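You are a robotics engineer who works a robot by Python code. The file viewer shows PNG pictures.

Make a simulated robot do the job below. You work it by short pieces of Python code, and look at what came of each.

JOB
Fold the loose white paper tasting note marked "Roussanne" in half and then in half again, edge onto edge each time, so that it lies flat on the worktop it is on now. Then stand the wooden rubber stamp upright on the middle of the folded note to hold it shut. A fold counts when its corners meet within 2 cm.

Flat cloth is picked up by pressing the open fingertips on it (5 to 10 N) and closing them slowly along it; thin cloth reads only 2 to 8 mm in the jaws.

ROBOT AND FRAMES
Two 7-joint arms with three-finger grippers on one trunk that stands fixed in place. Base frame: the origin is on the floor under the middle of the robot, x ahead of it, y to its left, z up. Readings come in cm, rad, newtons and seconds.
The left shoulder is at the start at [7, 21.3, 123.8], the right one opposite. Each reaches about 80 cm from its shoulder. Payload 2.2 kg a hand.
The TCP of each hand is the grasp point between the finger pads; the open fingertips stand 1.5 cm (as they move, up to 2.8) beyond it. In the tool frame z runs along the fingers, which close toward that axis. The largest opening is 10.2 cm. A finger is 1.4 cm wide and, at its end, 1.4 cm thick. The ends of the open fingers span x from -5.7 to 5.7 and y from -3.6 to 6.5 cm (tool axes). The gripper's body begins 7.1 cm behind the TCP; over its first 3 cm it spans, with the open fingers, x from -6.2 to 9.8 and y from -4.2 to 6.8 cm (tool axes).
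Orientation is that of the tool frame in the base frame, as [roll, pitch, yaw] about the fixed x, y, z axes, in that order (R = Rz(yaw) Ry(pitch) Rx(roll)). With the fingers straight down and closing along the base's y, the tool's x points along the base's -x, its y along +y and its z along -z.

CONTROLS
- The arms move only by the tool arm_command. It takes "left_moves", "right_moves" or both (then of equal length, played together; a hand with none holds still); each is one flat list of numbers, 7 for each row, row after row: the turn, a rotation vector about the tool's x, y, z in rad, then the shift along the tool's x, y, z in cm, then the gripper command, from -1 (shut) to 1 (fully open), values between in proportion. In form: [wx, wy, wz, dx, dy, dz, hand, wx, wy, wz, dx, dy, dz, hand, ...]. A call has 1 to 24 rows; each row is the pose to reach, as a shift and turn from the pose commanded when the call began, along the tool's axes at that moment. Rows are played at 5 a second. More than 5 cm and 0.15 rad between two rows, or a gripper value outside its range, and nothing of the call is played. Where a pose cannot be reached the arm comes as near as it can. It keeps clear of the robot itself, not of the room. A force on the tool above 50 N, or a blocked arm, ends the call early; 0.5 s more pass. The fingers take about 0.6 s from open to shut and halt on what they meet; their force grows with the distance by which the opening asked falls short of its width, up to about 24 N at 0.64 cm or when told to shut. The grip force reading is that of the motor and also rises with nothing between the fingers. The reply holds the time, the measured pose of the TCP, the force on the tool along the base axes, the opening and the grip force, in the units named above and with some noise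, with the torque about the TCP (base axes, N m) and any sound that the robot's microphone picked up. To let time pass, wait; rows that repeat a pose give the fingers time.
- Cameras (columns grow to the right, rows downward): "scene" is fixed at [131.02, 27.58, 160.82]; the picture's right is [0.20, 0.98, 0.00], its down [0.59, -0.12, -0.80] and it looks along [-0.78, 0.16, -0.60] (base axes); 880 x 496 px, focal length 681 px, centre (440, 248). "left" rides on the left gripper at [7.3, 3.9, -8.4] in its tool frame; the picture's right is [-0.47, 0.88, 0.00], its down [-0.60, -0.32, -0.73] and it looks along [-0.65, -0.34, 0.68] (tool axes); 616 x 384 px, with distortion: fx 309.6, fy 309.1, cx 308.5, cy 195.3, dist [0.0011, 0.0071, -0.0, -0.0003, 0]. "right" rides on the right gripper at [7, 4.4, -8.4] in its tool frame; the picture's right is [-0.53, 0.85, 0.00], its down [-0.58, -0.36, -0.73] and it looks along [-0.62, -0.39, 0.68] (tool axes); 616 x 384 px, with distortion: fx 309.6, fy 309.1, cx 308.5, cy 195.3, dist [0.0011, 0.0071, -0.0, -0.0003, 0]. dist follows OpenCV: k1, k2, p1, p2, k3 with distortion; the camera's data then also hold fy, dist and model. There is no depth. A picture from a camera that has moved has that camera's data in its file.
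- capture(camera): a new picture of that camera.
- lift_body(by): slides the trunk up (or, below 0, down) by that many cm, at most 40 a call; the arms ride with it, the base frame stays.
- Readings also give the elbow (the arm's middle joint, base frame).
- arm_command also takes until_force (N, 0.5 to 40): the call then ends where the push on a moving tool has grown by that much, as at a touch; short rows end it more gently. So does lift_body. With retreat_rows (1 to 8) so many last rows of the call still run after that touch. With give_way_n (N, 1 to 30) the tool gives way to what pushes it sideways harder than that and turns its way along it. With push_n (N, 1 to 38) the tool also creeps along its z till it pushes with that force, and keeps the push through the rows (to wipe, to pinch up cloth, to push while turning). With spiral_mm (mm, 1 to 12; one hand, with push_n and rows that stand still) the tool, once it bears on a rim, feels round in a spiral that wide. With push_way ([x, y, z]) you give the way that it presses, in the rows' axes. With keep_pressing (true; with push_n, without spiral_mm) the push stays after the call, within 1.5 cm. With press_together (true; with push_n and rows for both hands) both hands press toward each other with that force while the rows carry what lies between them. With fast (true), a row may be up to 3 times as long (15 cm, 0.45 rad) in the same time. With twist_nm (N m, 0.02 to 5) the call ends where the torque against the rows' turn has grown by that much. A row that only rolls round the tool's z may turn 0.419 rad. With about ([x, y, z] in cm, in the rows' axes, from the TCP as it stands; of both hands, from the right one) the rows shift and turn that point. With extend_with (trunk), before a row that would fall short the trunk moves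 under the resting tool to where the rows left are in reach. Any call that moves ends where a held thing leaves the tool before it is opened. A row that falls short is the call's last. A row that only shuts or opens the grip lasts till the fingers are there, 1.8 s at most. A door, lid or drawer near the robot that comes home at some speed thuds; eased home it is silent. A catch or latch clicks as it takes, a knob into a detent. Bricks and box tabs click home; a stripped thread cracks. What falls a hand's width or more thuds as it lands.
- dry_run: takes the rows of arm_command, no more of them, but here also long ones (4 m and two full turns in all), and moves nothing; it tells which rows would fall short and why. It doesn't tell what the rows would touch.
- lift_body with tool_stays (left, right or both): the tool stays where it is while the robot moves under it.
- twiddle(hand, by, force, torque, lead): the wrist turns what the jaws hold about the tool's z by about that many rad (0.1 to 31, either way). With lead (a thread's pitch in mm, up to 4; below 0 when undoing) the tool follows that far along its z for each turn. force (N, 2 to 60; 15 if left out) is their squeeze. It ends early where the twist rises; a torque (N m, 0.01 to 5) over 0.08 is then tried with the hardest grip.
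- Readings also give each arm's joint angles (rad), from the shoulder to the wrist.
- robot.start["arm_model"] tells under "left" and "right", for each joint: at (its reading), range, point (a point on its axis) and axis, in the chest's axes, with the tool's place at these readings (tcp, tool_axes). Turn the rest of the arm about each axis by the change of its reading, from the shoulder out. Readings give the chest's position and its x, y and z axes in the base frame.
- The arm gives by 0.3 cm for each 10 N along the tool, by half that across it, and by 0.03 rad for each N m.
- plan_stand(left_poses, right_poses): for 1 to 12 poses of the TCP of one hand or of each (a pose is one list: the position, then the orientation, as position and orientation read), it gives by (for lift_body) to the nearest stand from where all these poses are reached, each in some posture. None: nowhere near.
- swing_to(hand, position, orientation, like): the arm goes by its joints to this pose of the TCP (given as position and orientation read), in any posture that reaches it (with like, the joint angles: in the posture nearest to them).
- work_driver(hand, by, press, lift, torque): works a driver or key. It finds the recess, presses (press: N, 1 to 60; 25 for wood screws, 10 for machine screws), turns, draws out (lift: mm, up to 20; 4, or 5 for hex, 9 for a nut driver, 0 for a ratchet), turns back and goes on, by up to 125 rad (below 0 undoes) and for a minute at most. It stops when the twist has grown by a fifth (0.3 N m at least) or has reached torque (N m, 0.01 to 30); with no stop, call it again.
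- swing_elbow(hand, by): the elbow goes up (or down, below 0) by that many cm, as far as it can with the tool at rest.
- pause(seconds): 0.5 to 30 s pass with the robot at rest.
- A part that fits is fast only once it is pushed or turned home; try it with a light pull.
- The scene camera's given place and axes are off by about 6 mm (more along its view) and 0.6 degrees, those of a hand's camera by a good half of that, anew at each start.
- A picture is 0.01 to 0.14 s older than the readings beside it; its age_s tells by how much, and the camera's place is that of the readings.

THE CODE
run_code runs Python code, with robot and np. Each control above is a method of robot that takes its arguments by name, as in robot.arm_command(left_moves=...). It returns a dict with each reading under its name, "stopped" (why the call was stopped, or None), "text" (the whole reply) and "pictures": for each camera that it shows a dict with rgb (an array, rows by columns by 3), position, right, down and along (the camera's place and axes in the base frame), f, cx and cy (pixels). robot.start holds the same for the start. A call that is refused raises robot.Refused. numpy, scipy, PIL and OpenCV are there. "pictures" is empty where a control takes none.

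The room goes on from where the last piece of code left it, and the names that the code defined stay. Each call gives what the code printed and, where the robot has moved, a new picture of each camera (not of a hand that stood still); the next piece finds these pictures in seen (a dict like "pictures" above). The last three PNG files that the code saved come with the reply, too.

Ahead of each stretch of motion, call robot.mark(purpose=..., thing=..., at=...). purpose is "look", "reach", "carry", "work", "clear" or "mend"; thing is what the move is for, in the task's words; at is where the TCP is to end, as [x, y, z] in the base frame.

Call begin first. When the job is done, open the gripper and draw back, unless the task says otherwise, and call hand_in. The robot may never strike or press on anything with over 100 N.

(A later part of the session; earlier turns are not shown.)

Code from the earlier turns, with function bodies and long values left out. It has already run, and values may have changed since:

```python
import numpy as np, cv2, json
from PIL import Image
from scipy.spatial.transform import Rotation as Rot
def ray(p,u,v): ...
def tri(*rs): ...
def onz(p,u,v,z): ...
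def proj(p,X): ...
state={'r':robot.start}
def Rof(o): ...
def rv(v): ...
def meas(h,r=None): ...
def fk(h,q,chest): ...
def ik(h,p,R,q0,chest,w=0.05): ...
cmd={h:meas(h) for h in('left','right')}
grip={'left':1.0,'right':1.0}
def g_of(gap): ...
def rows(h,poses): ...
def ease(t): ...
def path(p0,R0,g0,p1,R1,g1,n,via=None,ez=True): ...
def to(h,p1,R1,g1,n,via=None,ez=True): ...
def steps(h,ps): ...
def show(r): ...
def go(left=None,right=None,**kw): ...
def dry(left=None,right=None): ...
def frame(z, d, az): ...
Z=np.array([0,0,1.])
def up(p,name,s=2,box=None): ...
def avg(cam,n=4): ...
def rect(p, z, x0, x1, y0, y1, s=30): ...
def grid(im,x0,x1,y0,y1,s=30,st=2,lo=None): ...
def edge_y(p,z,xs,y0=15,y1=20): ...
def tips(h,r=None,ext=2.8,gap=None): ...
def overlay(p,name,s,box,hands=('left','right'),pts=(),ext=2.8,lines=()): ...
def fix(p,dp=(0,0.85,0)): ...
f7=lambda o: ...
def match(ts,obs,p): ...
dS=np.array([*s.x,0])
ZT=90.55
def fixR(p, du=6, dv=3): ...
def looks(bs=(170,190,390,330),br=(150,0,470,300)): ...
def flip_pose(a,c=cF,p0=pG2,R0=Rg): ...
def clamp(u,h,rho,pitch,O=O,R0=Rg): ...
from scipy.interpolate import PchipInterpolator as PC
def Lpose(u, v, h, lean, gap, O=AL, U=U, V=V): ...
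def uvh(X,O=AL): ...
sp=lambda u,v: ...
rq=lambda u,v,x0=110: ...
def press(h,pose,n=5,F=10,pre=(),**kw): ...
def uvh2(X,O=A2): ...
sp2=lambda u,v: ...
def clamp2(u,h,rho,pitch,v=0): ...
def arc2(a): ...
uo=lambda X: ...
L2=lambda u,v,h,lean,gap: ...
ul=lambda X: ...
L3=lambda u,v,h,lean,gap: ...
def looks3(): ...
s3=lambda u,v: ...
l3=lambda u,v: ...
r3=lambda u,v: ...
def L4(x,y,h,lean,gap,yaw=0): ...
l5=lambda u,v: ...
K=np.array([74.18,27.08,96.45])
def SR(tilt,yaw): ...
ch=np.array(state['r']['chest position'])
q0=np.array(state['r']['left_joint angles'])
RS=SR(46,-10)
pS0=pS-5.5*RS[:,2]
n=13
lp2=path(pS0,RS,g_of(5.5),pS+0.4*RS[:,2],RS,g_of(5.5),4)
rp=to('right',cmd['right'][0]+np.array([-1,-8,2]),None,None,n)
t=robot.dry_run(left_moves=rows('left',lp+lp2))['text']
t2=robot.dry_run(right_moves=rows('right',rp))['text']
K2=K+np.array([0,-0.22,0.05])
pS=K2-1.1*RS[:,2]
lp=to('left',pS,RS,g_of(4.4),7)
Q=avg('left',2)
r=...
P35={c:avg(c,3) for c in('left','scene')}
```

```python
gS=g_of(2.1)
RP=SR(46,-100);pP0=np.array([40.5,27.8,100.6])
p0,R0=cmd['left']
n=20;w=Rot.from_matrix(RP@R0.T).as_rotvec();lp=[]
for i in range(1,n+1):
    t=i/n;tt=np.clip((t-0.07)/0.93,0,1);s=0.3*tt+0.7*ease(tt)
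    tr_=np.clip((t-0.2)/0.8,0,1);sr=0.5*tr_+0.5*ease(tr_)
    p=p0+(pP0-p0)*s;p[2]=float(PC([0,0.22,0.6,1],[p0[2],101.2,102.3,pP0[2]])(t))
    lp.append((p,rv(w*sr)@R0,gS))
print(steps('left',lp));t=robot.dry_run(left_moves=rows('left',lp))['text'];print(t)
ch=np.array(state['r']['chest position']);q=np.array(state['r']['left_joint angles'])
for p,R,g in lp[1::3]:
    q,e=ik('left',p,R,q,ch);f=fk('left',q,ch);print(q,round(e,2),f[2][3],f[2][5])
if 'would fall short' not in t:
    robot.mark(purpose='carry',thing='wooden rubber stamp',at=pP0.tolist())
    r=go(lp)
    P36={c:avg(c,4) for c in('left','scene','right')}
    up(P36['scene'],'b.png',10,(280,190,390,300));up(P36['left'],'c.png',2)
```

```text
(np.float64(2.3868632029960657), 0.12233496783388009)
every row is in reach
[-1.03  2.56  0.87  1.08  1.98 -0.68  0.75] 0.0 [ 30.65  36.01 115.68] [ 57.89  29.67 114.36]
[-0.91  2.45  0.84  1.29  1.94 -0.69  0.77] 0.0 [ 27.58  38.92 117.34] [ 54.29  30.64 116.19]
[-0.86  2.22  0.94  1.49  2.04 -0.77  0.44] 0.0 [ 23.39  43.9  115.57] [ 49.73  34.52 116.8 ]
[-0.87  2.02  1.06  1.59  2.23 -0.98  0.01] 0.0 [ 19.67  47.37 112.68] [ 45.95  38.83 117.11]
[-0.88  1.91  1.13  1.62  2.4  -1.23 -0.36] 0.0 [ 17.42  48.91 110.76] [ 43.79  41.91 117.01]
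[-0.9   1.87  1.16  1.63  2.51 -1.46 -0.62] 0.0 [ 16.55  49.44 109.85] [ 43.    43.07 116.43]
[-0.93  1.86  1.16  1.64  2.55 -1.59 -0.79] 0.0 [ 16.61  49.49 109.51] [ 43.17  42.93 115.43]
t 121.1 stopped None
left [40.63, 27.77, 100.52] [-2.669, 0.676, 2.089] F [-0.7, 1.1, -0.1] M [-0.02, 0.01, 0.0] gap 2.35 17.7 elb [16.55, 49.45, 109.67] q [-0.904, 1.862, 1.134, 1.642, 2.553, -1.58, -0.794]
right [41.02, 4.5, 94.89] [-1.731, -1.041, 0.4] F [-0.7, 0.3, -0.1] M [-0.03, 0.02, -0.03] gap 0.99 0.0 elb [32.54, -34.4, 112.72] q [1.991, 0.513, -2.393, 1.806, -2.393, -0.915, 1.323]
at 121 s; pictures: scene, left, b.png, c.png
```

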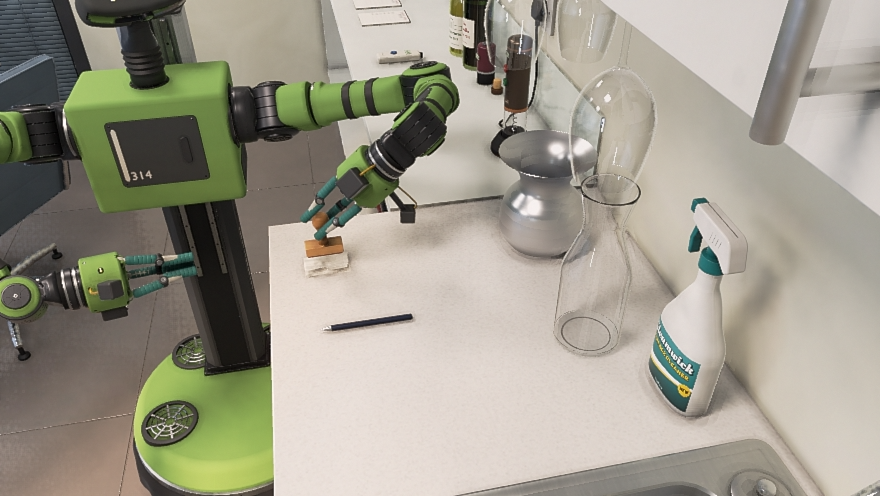

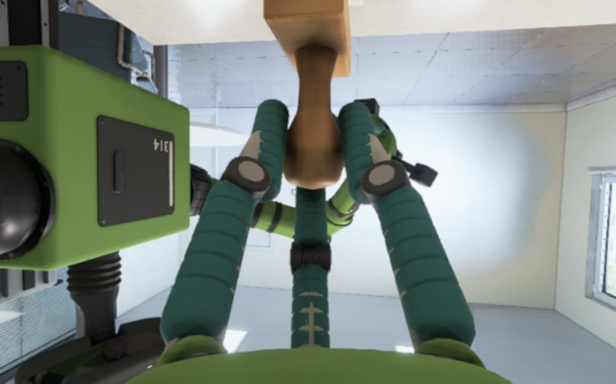

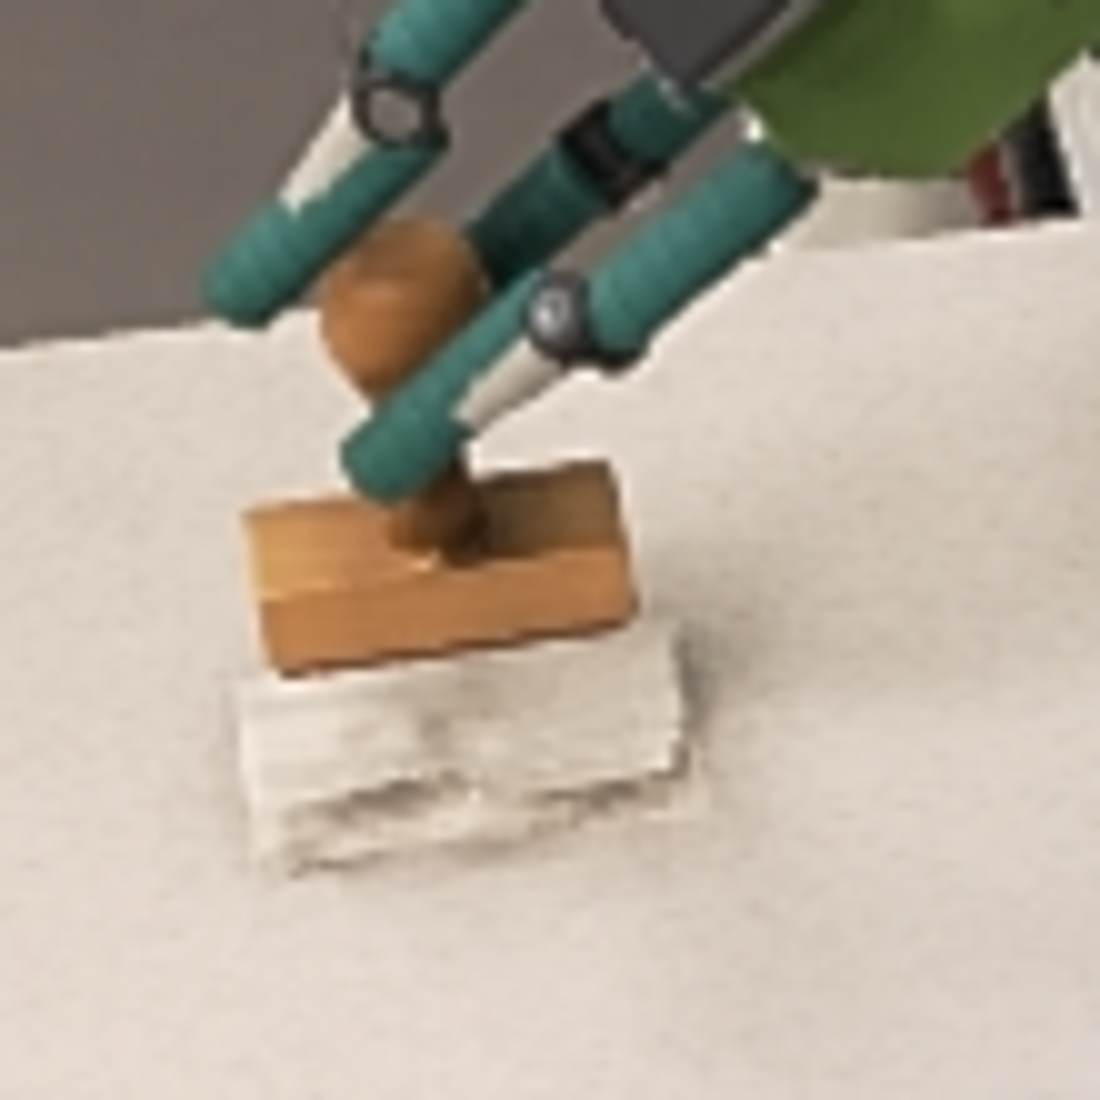

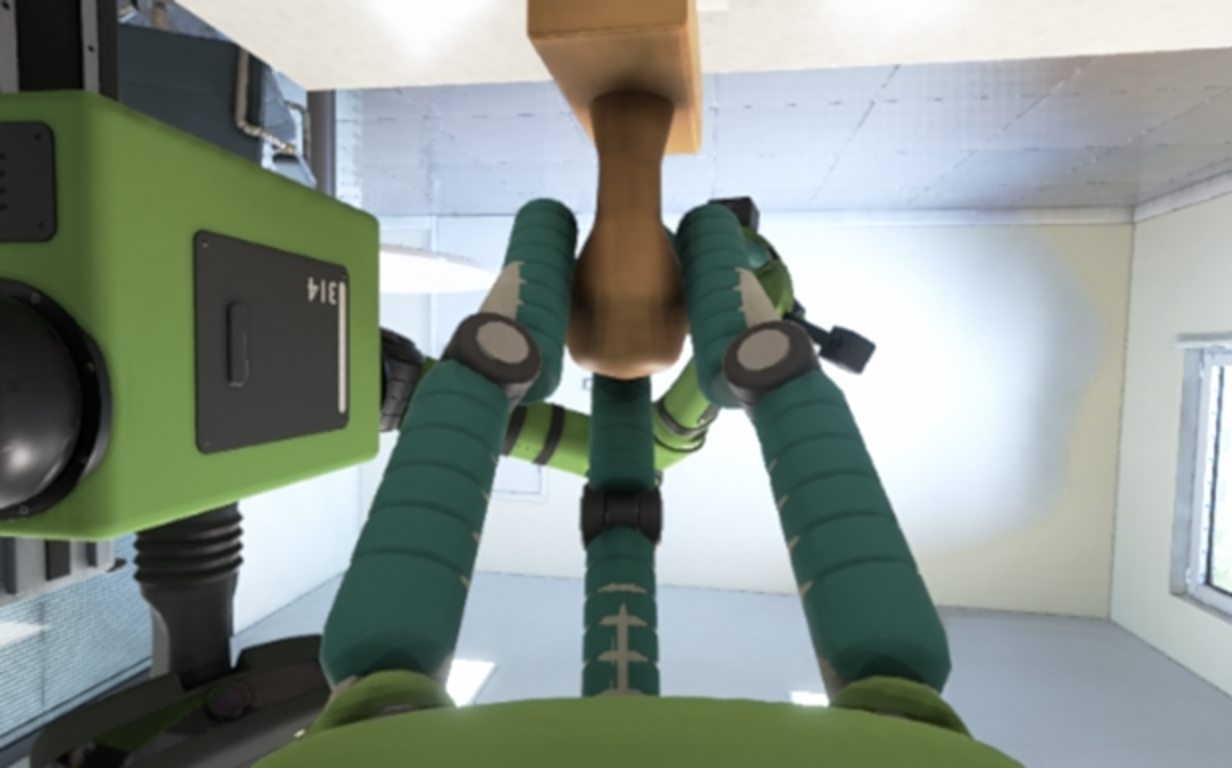

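```python
print(cmd['left'], grip)
A=avg('scene',6); B=avg('left',4)
up(A,'a.png',10,(280,190,390,300)); up(B,'b.png',2,None)
```

```text
(array([ 40.5,  27.8, 100.6]), array([[-0.39,  0.91, -0.12],
       [ 0.68,  0.19, -0.71],
       [-0.62, -0.36, -0.69]])) {'left': -0.588235294117647, 'right': -0.7647058823529411}
at 121 s; pictures: a.png, b.png
```

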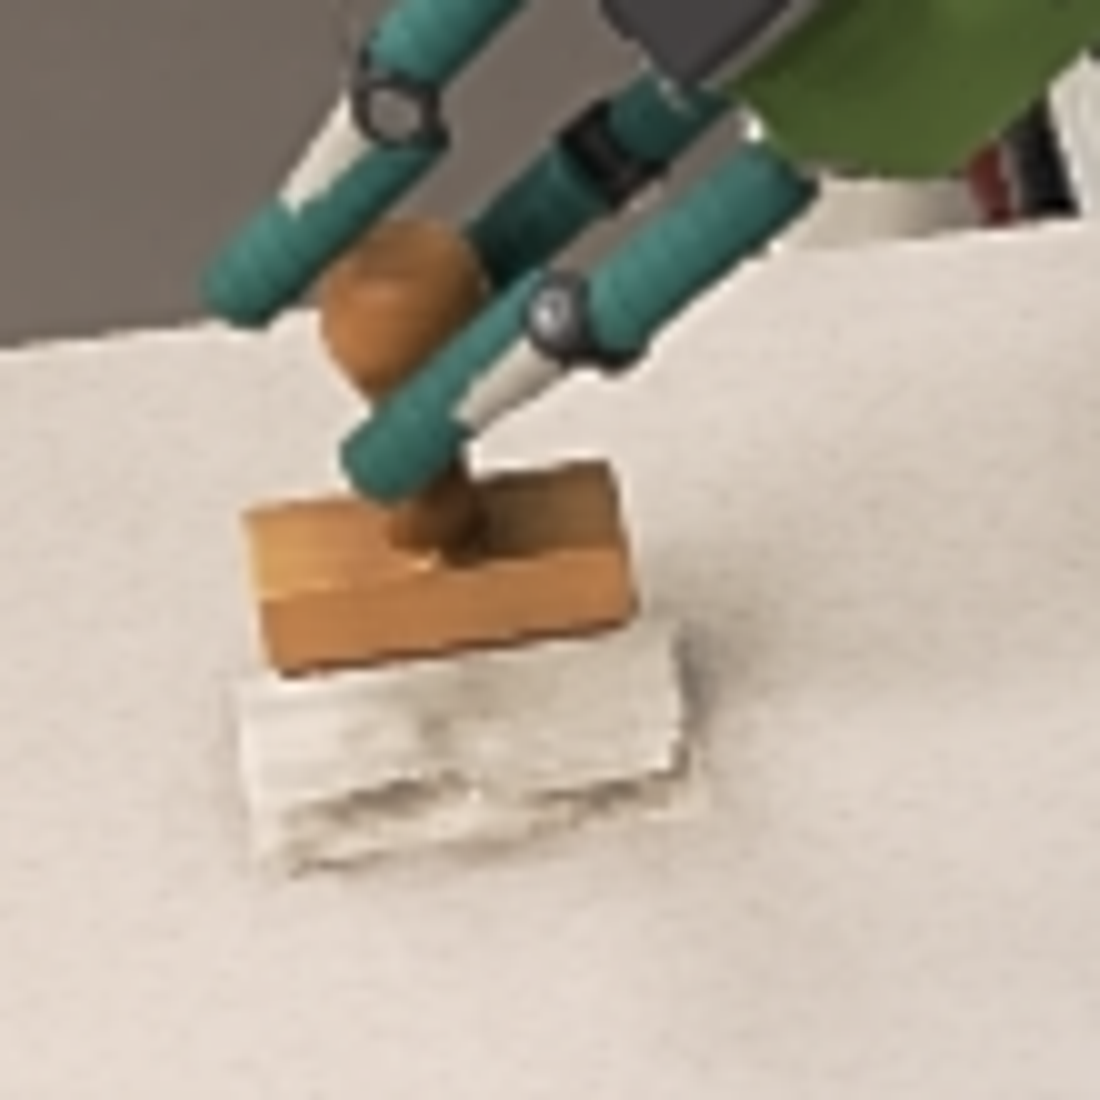

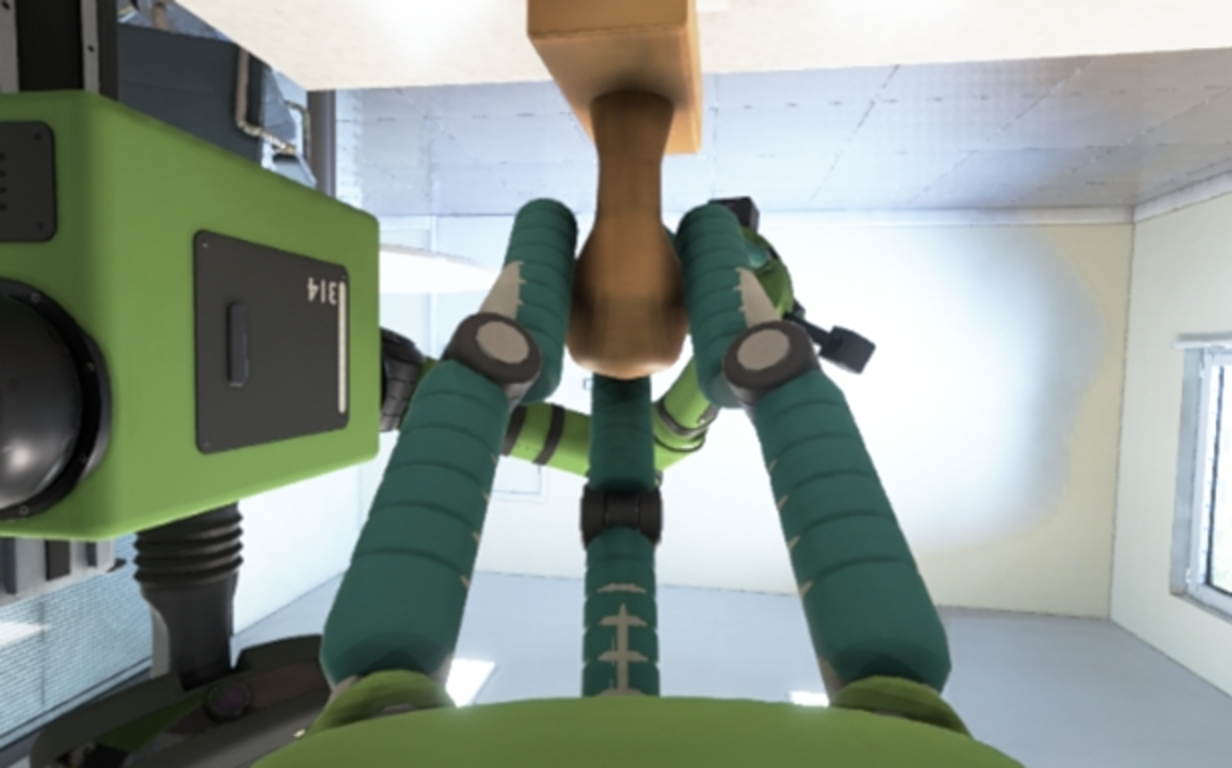

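```python
C=avg('right',4); up(C,'c.png',2,None)
from scipy.optimize import least_squares
As=fix(A,dS)
def s10(u,v): return np.array([280+u/10-.5,190+v/10-.5])
def l2(u,v): return np.array([u/2-.5,v/2-.5])
# stamp frame: origin at centre of block top; x across (toward +x), y along
obs=[(As,s10(243,515),(-1,-1,0)),(As,s10(608,460),(-1,1,0)),(As,s10(625,546),(1,1,0)),(As,s10(260,600),(1,-1,0)),(As,s10(280,675),(1,-1,-1)),(As,s10(638,612),(1,1,-1)),
     (B,l2(528,38),(-1,1,0)),(B,l2(688,27),(1,1,0)),(B,l2(702,152),(1,-1,0))]
def model(q,c): return q[:3]+rv(q[3:6])@(np.array(c)*[q[6],q[7],q[8]])
def res(q):
    o=[proj(p,model(q,c))-uv for p,uv,c in obs]
    o[6]=o[6]*.3;o[7]=o[7]*.3;o[8]=o[8]*.3
    o.append(proj(As,q[:3]+rv(q[3:6])@[0,0,q[9]])-s10(403,300))
    o.append(.3*(proj(B,q[:3]+rv(q[3:6])@[0,0,q[9]])-l2(628,305)))
    return np.concatenate(o)
for sx in (1,-1):
    ob0=list(obs)
    if sx==-1: obs=obs[:6]+[(p,uv,(-c[0],c[1],c[2])) for p,uv,c in obs[6:]]
    s=least_squares(res,[40.6,27.2,95,0,0,0,1.25,3,1.6,5])
    print(sx,s.cost,s.x[:3],np.degrees(s.x[3:6]),s.x[6:]); print(np.round(res(s.x),1))
    obs=ob0
print(B['position'],B['right'],B['down'],B['along'])
```

```text
1 4.013926850352031 [40.86 27.2  95.5 ] [ 1.47 -1.64  1.91] [1.22 2.91 1.42 4.04]
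[ 0.7  0.1  0.1 -0.   0.1 -0.3  0.1  0.1 -0.6 -0.2 -0.2  0.3 -0.2 -0.4
 -0.2  0.3  0.1  0.1  0.   2.  -0.6  1.4]
-1 114.93855258932581 [41.11 27.26 95.58] [  1.65 -10.7    4.35] [-0.83  2.96  2.39  3.89]
[ 1.8  7.5  2.3  6.2 -0.8 -6.6 -0.9 -5.4 -0.5  0.2 -0.1 -0.1  4.6 -1.5
 -3.3  1.9 -0.   1.4  0.1  1.4 -3.2  0.5]
[ 42.41  39.47 100.45] [ 0.99 -0.14 -0.02] [0.03 0.05 1.  ] [-0.14 -0.99  0.05]
at 121 s; pictures: c.png
```

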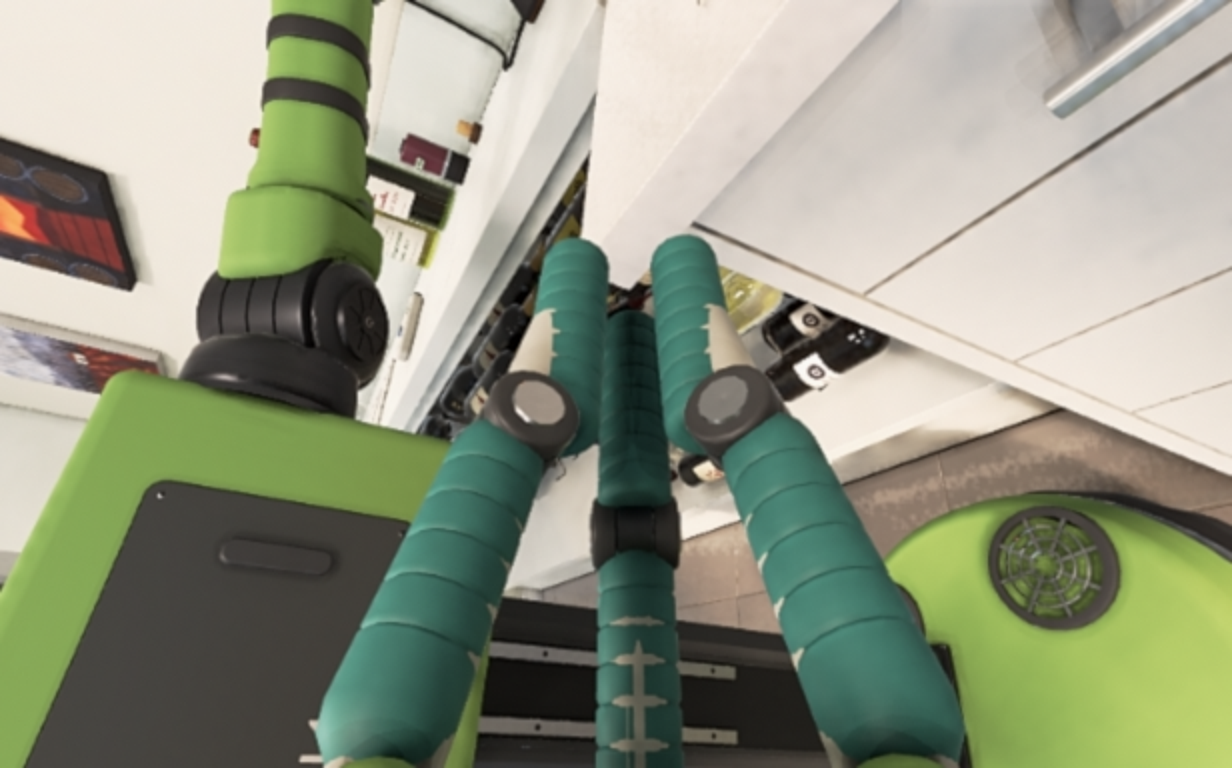

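```python
dR=rv(np.radians([-1.4,1.5,-2.0]))
p0,R0=cmd['left']
b0=np.array([40.92,27.25,93.45])
b1=np.array([40.72,27.25,92.2])
p1=b1+dR@(p0-b0); R1=dR@R0
print(p1)
robot.mark(purpose='carry',thing='wooden rubber stamp',at=[float(p1[0]),float(p1[1]),98.2])
ps=to('left',p1,R1,None,4,ez=False)
ps+=[(p1-Z*d,R1,gS) for d in np.arange(0.15,1.81,0.15)]
r=go(left=ps,until_force=3)
print(r['text'])
A=avg('scene',6); B=avg('left',4)
up(A,'a.png',10,(280,200,390,310)); up(B,'b.png',2,None)
```

```text
[40.51 27.99 99.34]
t 124.8 stopped stopped in row 16 (left hand): the force on the tool changed by as much as was asked; the commanded pose now lies on the row's line, as far along as the tool got
left [40.71, 27.79, 97.86] [-2.621, 0.686, 2.084] F [0.2, -0.8, 1.0] M [-0.04, 0.03, 0.04] gap 2.35 18.6 elb [17.09, 49.55, 109.13] q [-0.915, 1.874, 1.035, 1.627, 2.59, -1.56, -0.897]
right [41.01, 4.48, 94.88] [-1.731, -1.041, 0.4] F [0.7, -0.2, -0.1] M [0.0, 0.0, 0.0] gap 0.99 0.0 elb [32.68, -34.3, 112.45] q [1.993, 0.513, -2.393, 1.806, -2.391, -0.915, 1.325]
time: 124.8
left_position: [40.71, 27.79, 97.86]
left_orientation: [-2.621, 0.686, 2.084]
left_force: [0.2, -0.8, 1.0]
left_moment: [-0.04, 0.03, 0.04]
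left_finger_gap: 2.35
left_finger_force: 18.6
left_joint angles: [-0.915, 1.874, 1.035, 1.627, 2.59, -1.56, -0.897]
left_elbow: [17.09, 49.55, 109.13]
right_position: [41.01, 4.48, 94.88]
right_orientation: [-1.731, -1.041, 0.4]
right_force: [0.7, -0.2, -0.1]
right_moment: [0.0, 0.0, 0.0]
right_finger_gap: 0.99
right_finger_force: 0.0
right_joint angles: [1.993, 0.513, -2.393, 1.806, -2.391, -0.915, 1.325]
right_elbow: [32.68, -34.3, 112.45]
left joints allow a turn about the tool's z of: [2.094, -4.014]
trunk travel left (down, up): [-57.2, 36.8]
chest position: [-0.18, 0.12, 103.52]
chest axes: [[1.0, 0.0, 0.0002], [0.0, 1.0, 0.0002], [-0.0002, -0.0002, 1.0]]
stopped in row 16 (left hand): the force on the tool changed by as much as was asked; the commanded pose now lies on the row's line, as far along as the tool got
at 125 s; pictures: scene, left, a.png, b.png
```

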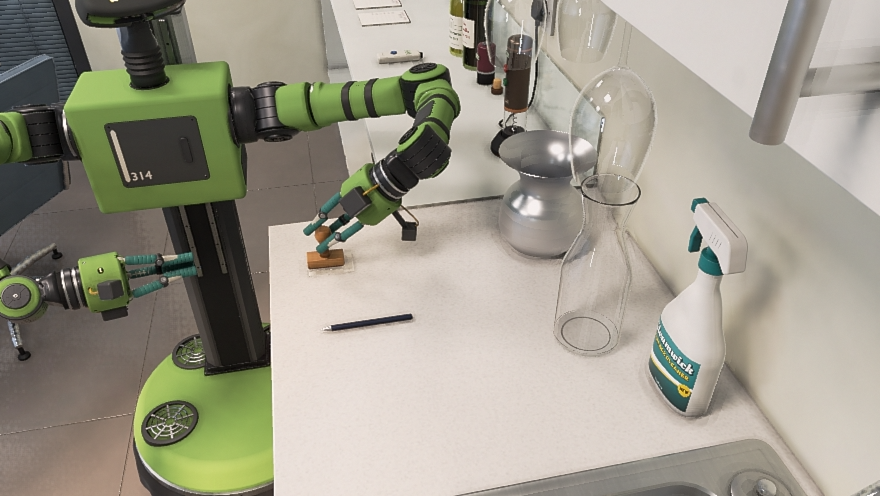

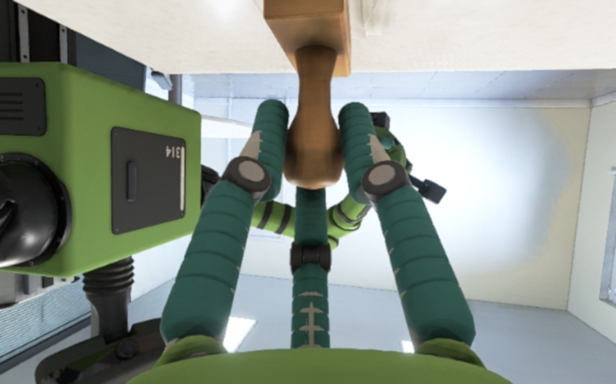

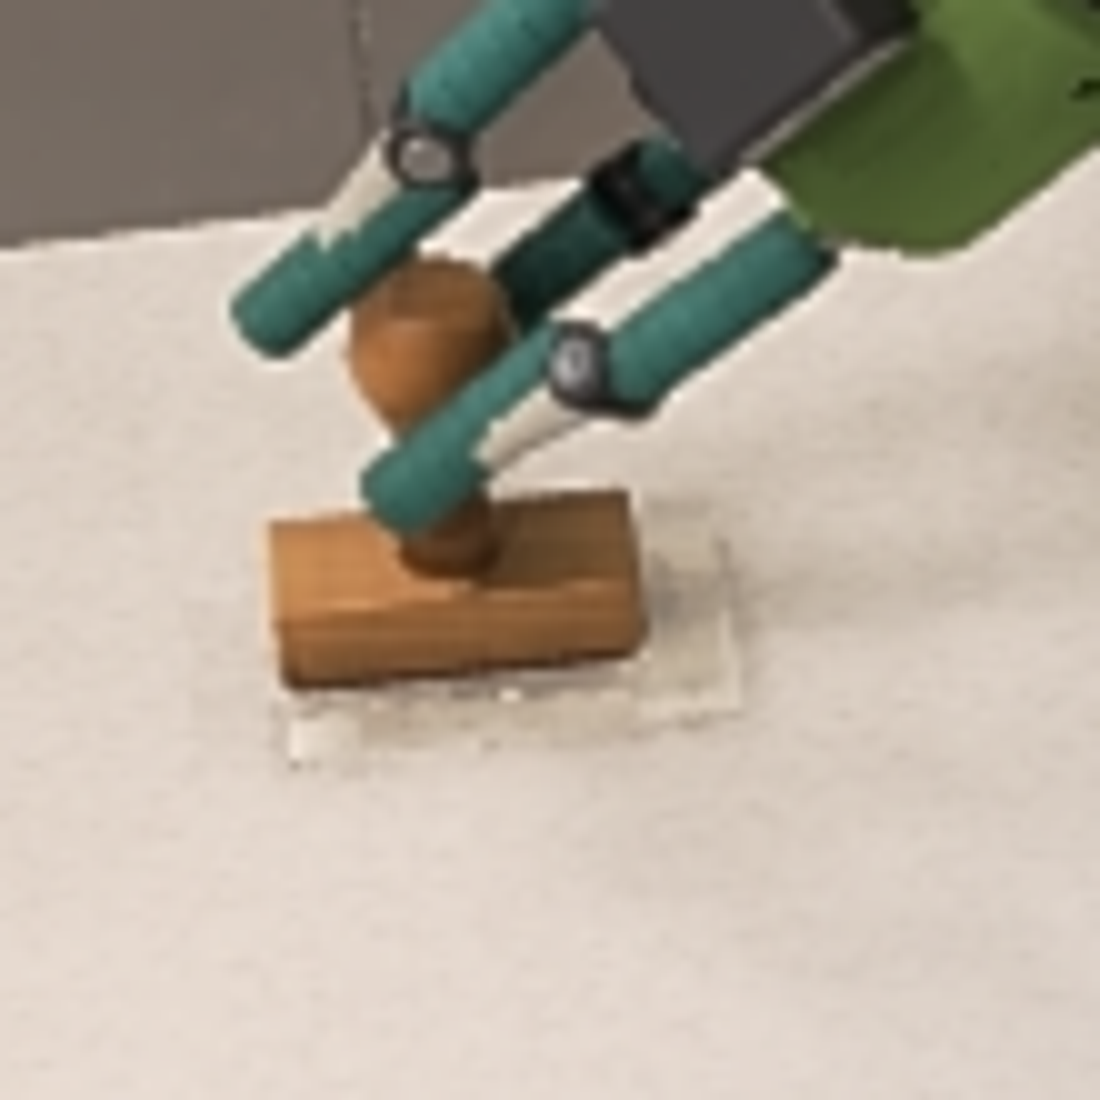

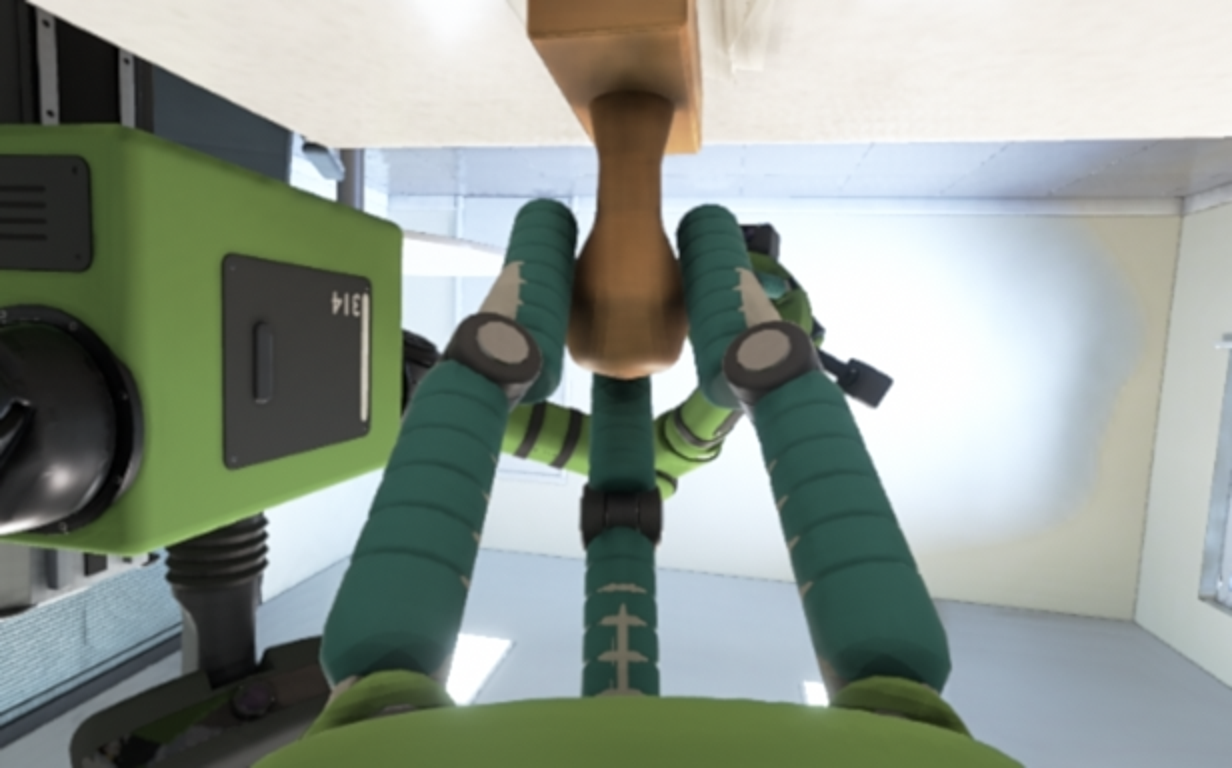

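```python
A=avg('scene',16); As=fix(A,dS)
im=A['rgb'].astype(float)
box=(295,235,365,290)
c=im[box[1]:box[3],box[0]:box[2]].mean(2)
c=np.clip((c-165)/(240-165),0,1)*255
Image.fromarray(c.astype(np.uint8)).resize((70*16,55*16),Image.BICUBIC).save('a.png')
def s10(u,v): return np.array([280+u/10-.5,200+v/10-.5])
for nm,uv,z in [('note near front',(293,767),ZT),('note far front',(743,712),ZT+.1),('note far mid',(725,540),ZT+.2),('blk top -x-y',(270,523),92.75),('blk top -x+y',(627,492),92.75),('blk top +x+y',(638,580),92.75),('blk top +x-y',(278,617),92.75)]:
    print(nm,np.round(onz(As,*s10(*uv),z),2))
B=avg('left',8); up(B,'b.png',6,(240,0,420,90))
```

```text
note near front [42.84 24.25 90.55]
note far front [43.   31.54 90.65]
note far mid [38.45 31.7  90.75]
blk top -x-y [39.14 24.31 92.75]
blk top -x+y [39.46 30.14 92.75]
blk top +x+y [41.87 30.11 92.75]
blk top +x-y [41.69 24.32 92.75]
at 125 s; pictures: a.png, b.png
```

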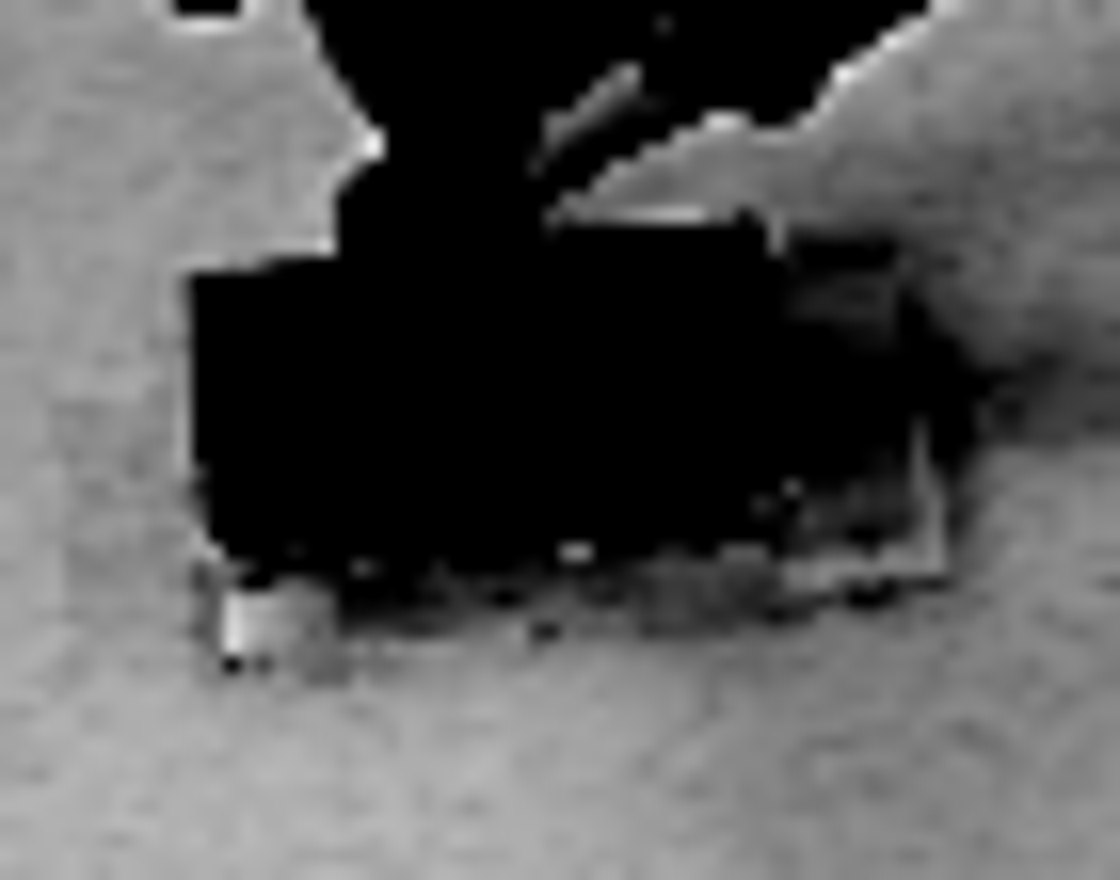

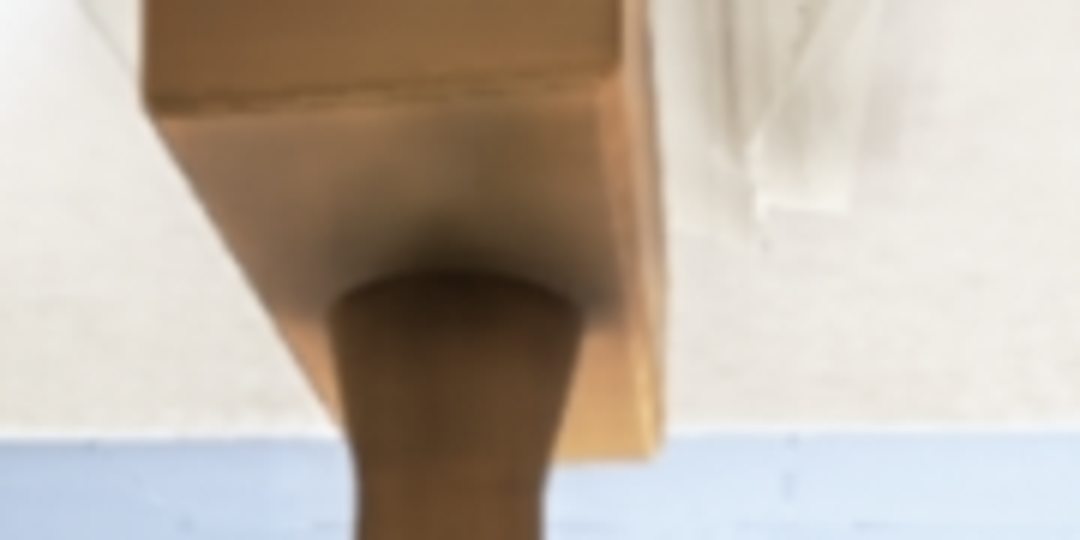

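```python
p0,R0=cmd['left']; zt=R0[:,2]
pE=np.array([31.0,24.0,110.0])
ps=[(p0,R0,g_of(2.7)),(p0,R0,g_of(3.7)),(p0-0.2*zt,R0,g_of(4.8)),(p0-1.2*zt,R0,g_of(5.6)),(p0-2.8*zt,R0,g_of(6.2))]
k=np.array([p0-2.8*zt,p0-4.8*zt+[0,0,0.3],p0-5.5*zt+[-1.5,-0.3,3.0],[35.5,28.0,108.0],pE])
tt=np.array([0,1,2.2,4.2,7])
f=PC(tt,k)
for i in range(1,8): ps.append((f(i),R0,min(1,g_of(6.2+0.7*i))))
ps[-1]=(pE,R0,1.0)
for p,R,g in ps: print(np.round(p,1),round(g,2),'wrist',np.round(p-22*zt,1))
pr,Rr=cmd['right']
rs=[(pr,Rr,float(g)) for g in np.interp(np.arange(len(ps)),[0,3,len(ps)-2],[grip['right'],grip['right'],1.0])]
print(dry(ps,rs))
```

```text
[40.7 27.8 97.9] -0.47 wrist [ 44.4  43.6 112.7]
[40.7 27.8 97.9] -0.27 wrist [ 44.4  43.6 112.7]
[40.7 27.9 98. ] -0.06 wrist [ 44.4  43.8 112.8]
[40.9 28.7 98.7] 0.1 wrist [ 44.6  44.5 113.5]
[41.2 29.8 99.7] 0.22 wrist [ 44.9  45.6 114.6]
[ 41.5  31.2 101.4] 0.35 wrist [ 45.2  47.1 116.2]
[ 40.4  31.4 104.1] 0.49 wrist [ 44.1  47.3 118.9]
[ 38.4  30.5 106.2] 0.63 wrist [ 42.1  46.4 121. ]
[ 35.9  28.4 107.8] 0.76 wrist [ 39.6  44.2 122.6]
[ 34.   26.8 108.8] 0.9 wrist [ 37.7  42.6 123.6]
[ 32.4  25.3 109.6] 1 wrist [ 36.1  41.2 124.4]
[ 31.  24. 110.] 1.0 wrist [ 34.7  39.8 124.8]
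every row is in reach
None
at 125 s; pictures: scene
```

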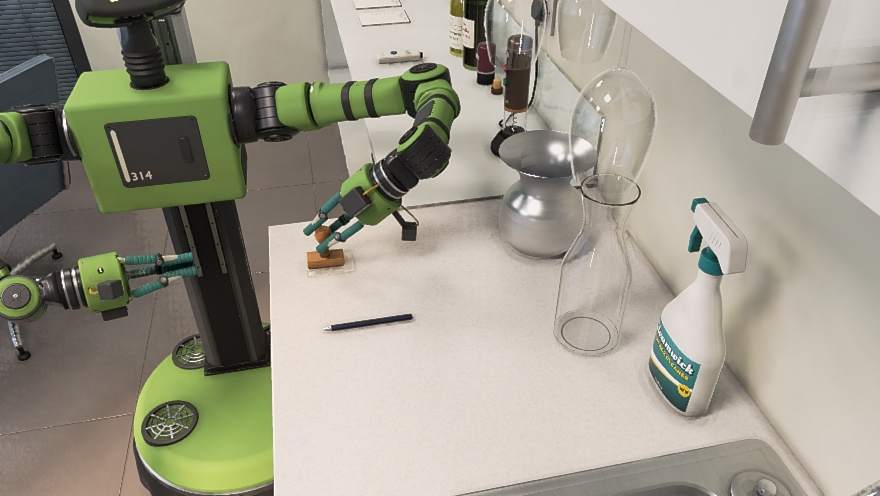

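```python
P=[p0,p0,p0-0.2*zt,p0-1.1*zt,np.array([41.1,29.4,99.9]),np.array([41.2,29.8,102.0]),np.array([40.6,29.6,104.3]),np.array([38.7,28.6,106.4]),np.array([36.1,27.1,108.0]),np.array([33.6,25.6,109.1]),np.array([31.8,24.5,109.8]),pE]
G=[2.7,3.7,4.9,6.0,6.8,7.5,8.2,8.9,9.6,10.2,10.2,10.2]
ps=[(p,R0,float(min(1,g_of(g)))) for p,g in zip(P,G)]
robot.mark(purpose='clear',thing='wooden rubber stamp',at=pE.tolist())
r=go(left=ps,right=rs)
print([l for l in r['text'].split('\n') if 'sound' in l or 'heard' in l])
A=avg('scene',16); As=fix(A,dS)
up(A,'a.png',12,(285,210,375,300))
im=A['rgb'].astype(float);box=(295,235,365,290)
c=im[box[1]:box[3],box[0]:box[2]].mean(2)
c=np.clip((c-150)/(240-150),0,1)*255
Image.fromarray(c.astype(np.uint8)).resize((70*16,55*16),Image.BICUBIC).save('b.png')
```

```text
t 127.7 stopped None
left [30.93, 24.26, 109.93] [-2.623, 0.686, 2.089] F [-0.1, 0.7, 0.3] M [0.0, 0.01, 0.0] gap 10.0 0.1 elb [12.64, 50.42, 110.51] q [-0.541, 1.777, 1.138, 1.878, 2.73, -1.663, -0.44]
right [41.04, 4.52, 94.88] [-1.731, -1.041, 0.4] F [0.1, -0.2, -0.2] M [-0.01, 0.01, 0.01] gap 9.91 0.0 elb [32.68, -34.3, 112.45] q [1.993, 0.513, -2.393, 1.805, -2.391, -0.916, 1.325]
[]
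at 128 s; pictures: scene, right, left, a.png, b.png
```

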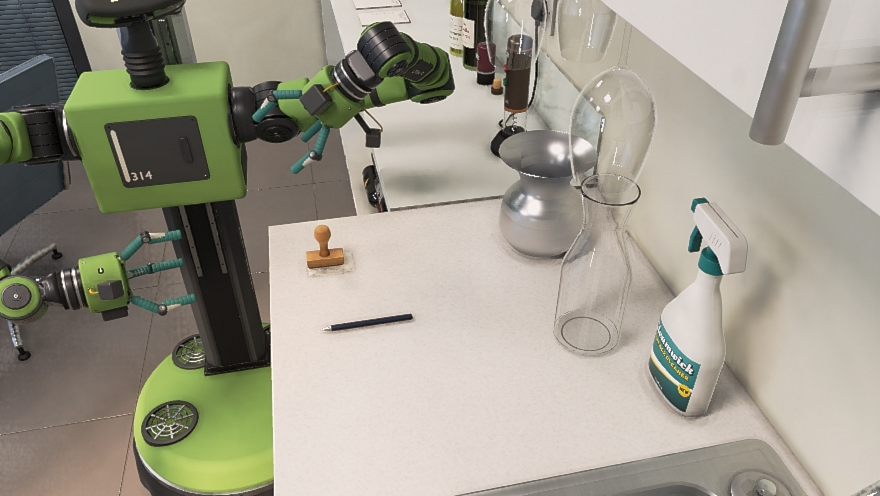

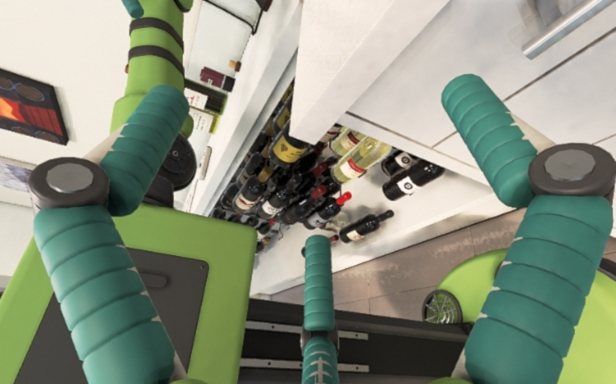

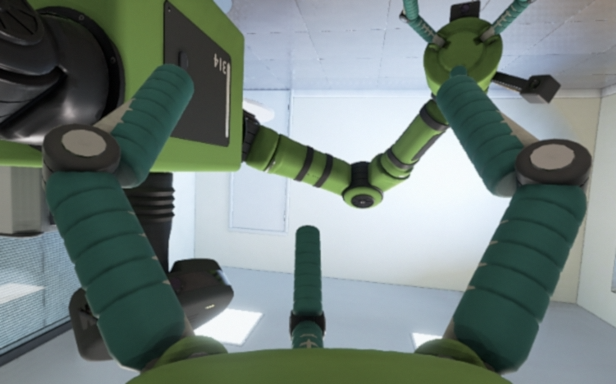

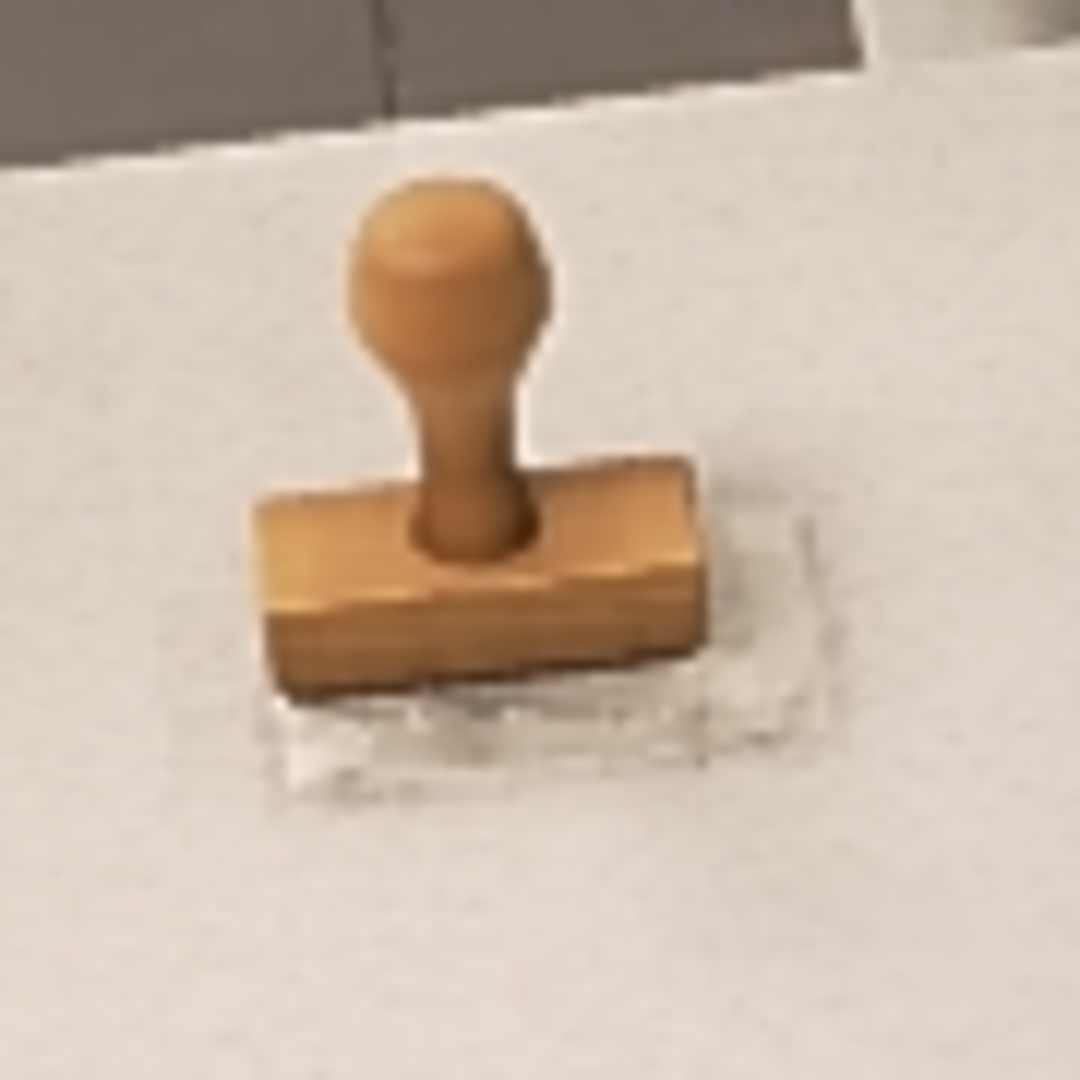

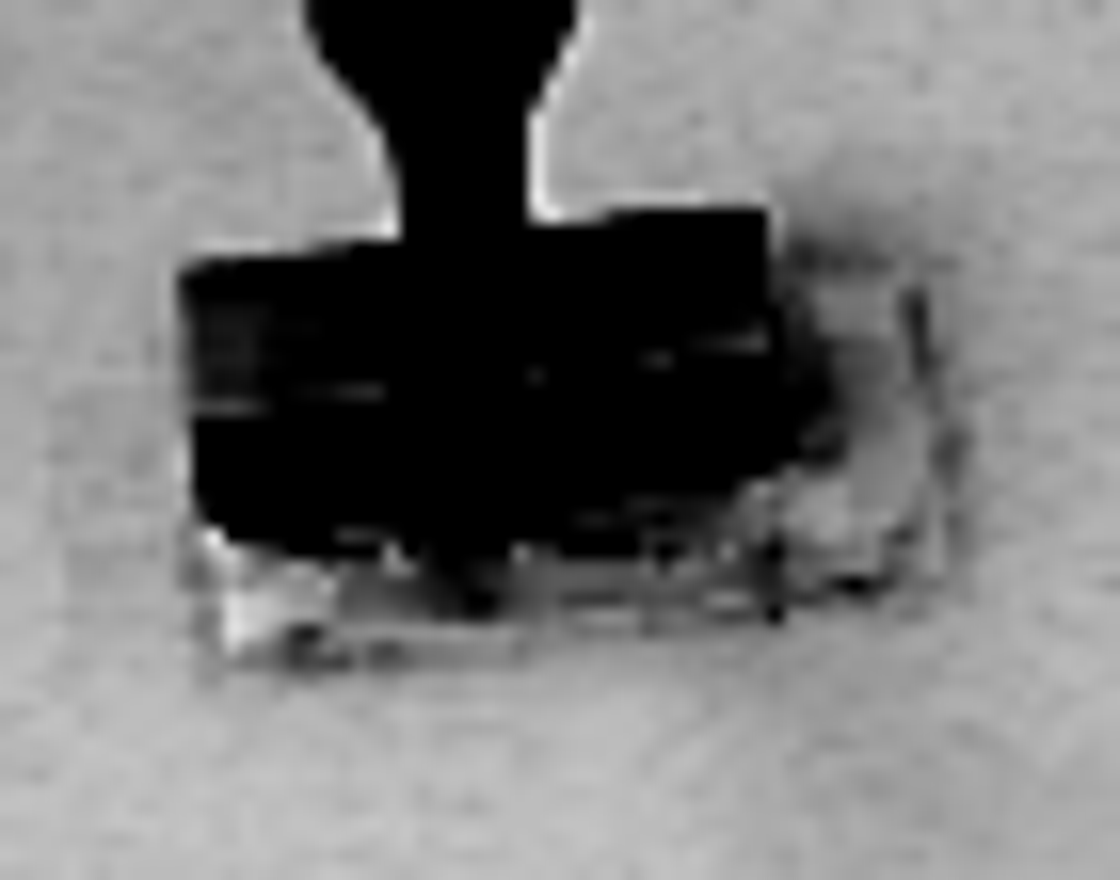

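```python
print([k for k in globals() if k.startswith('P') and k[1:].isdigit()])
print(type(P36), P36.keys() if isinstance(P36,dict) else len(P36))
A=avg('scene',40)
def enh(p,box=(285,235,370,295),s=12,lo=185,hi=235):
    c=p['rgb'].astype(float)[box[1]:box[3],box[0]:box[2]]
    bg=np.median(c.reshape(-1,3),0)
    c=np.clip((c/bg-0.86)/(1.08-0.86),0,1)*255
    return Image.fromarray(c.astype(np.uint8)).resize(((box[2]-box[0])*s,(box[3]-box[1])*s),Image.BICUBIC)
enh(A).save('a.png')
def sc(P):
    if isinstance(P,dict): return P['scene'] if 'scene' in P else P
    return P[0]
enh(sc(P36)).save('b.png')
for k in ('P35','P34','P33'):
    if k in globals(): enh(sc(globals()[k])).save('c.png'); print(k); break
```

```text
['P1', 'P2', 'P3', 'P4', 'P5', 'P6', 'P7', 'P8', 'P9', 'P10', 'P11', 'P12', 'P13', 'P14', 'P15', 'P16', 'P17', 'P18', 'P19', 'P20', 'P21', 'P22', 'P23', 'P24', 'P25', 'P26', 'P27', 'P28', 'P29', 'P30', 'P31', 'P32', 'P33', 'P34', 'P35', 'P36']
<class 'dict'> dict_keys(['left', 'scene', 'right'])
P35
at 128 s; pictures: a.png, b.png, c.png
```

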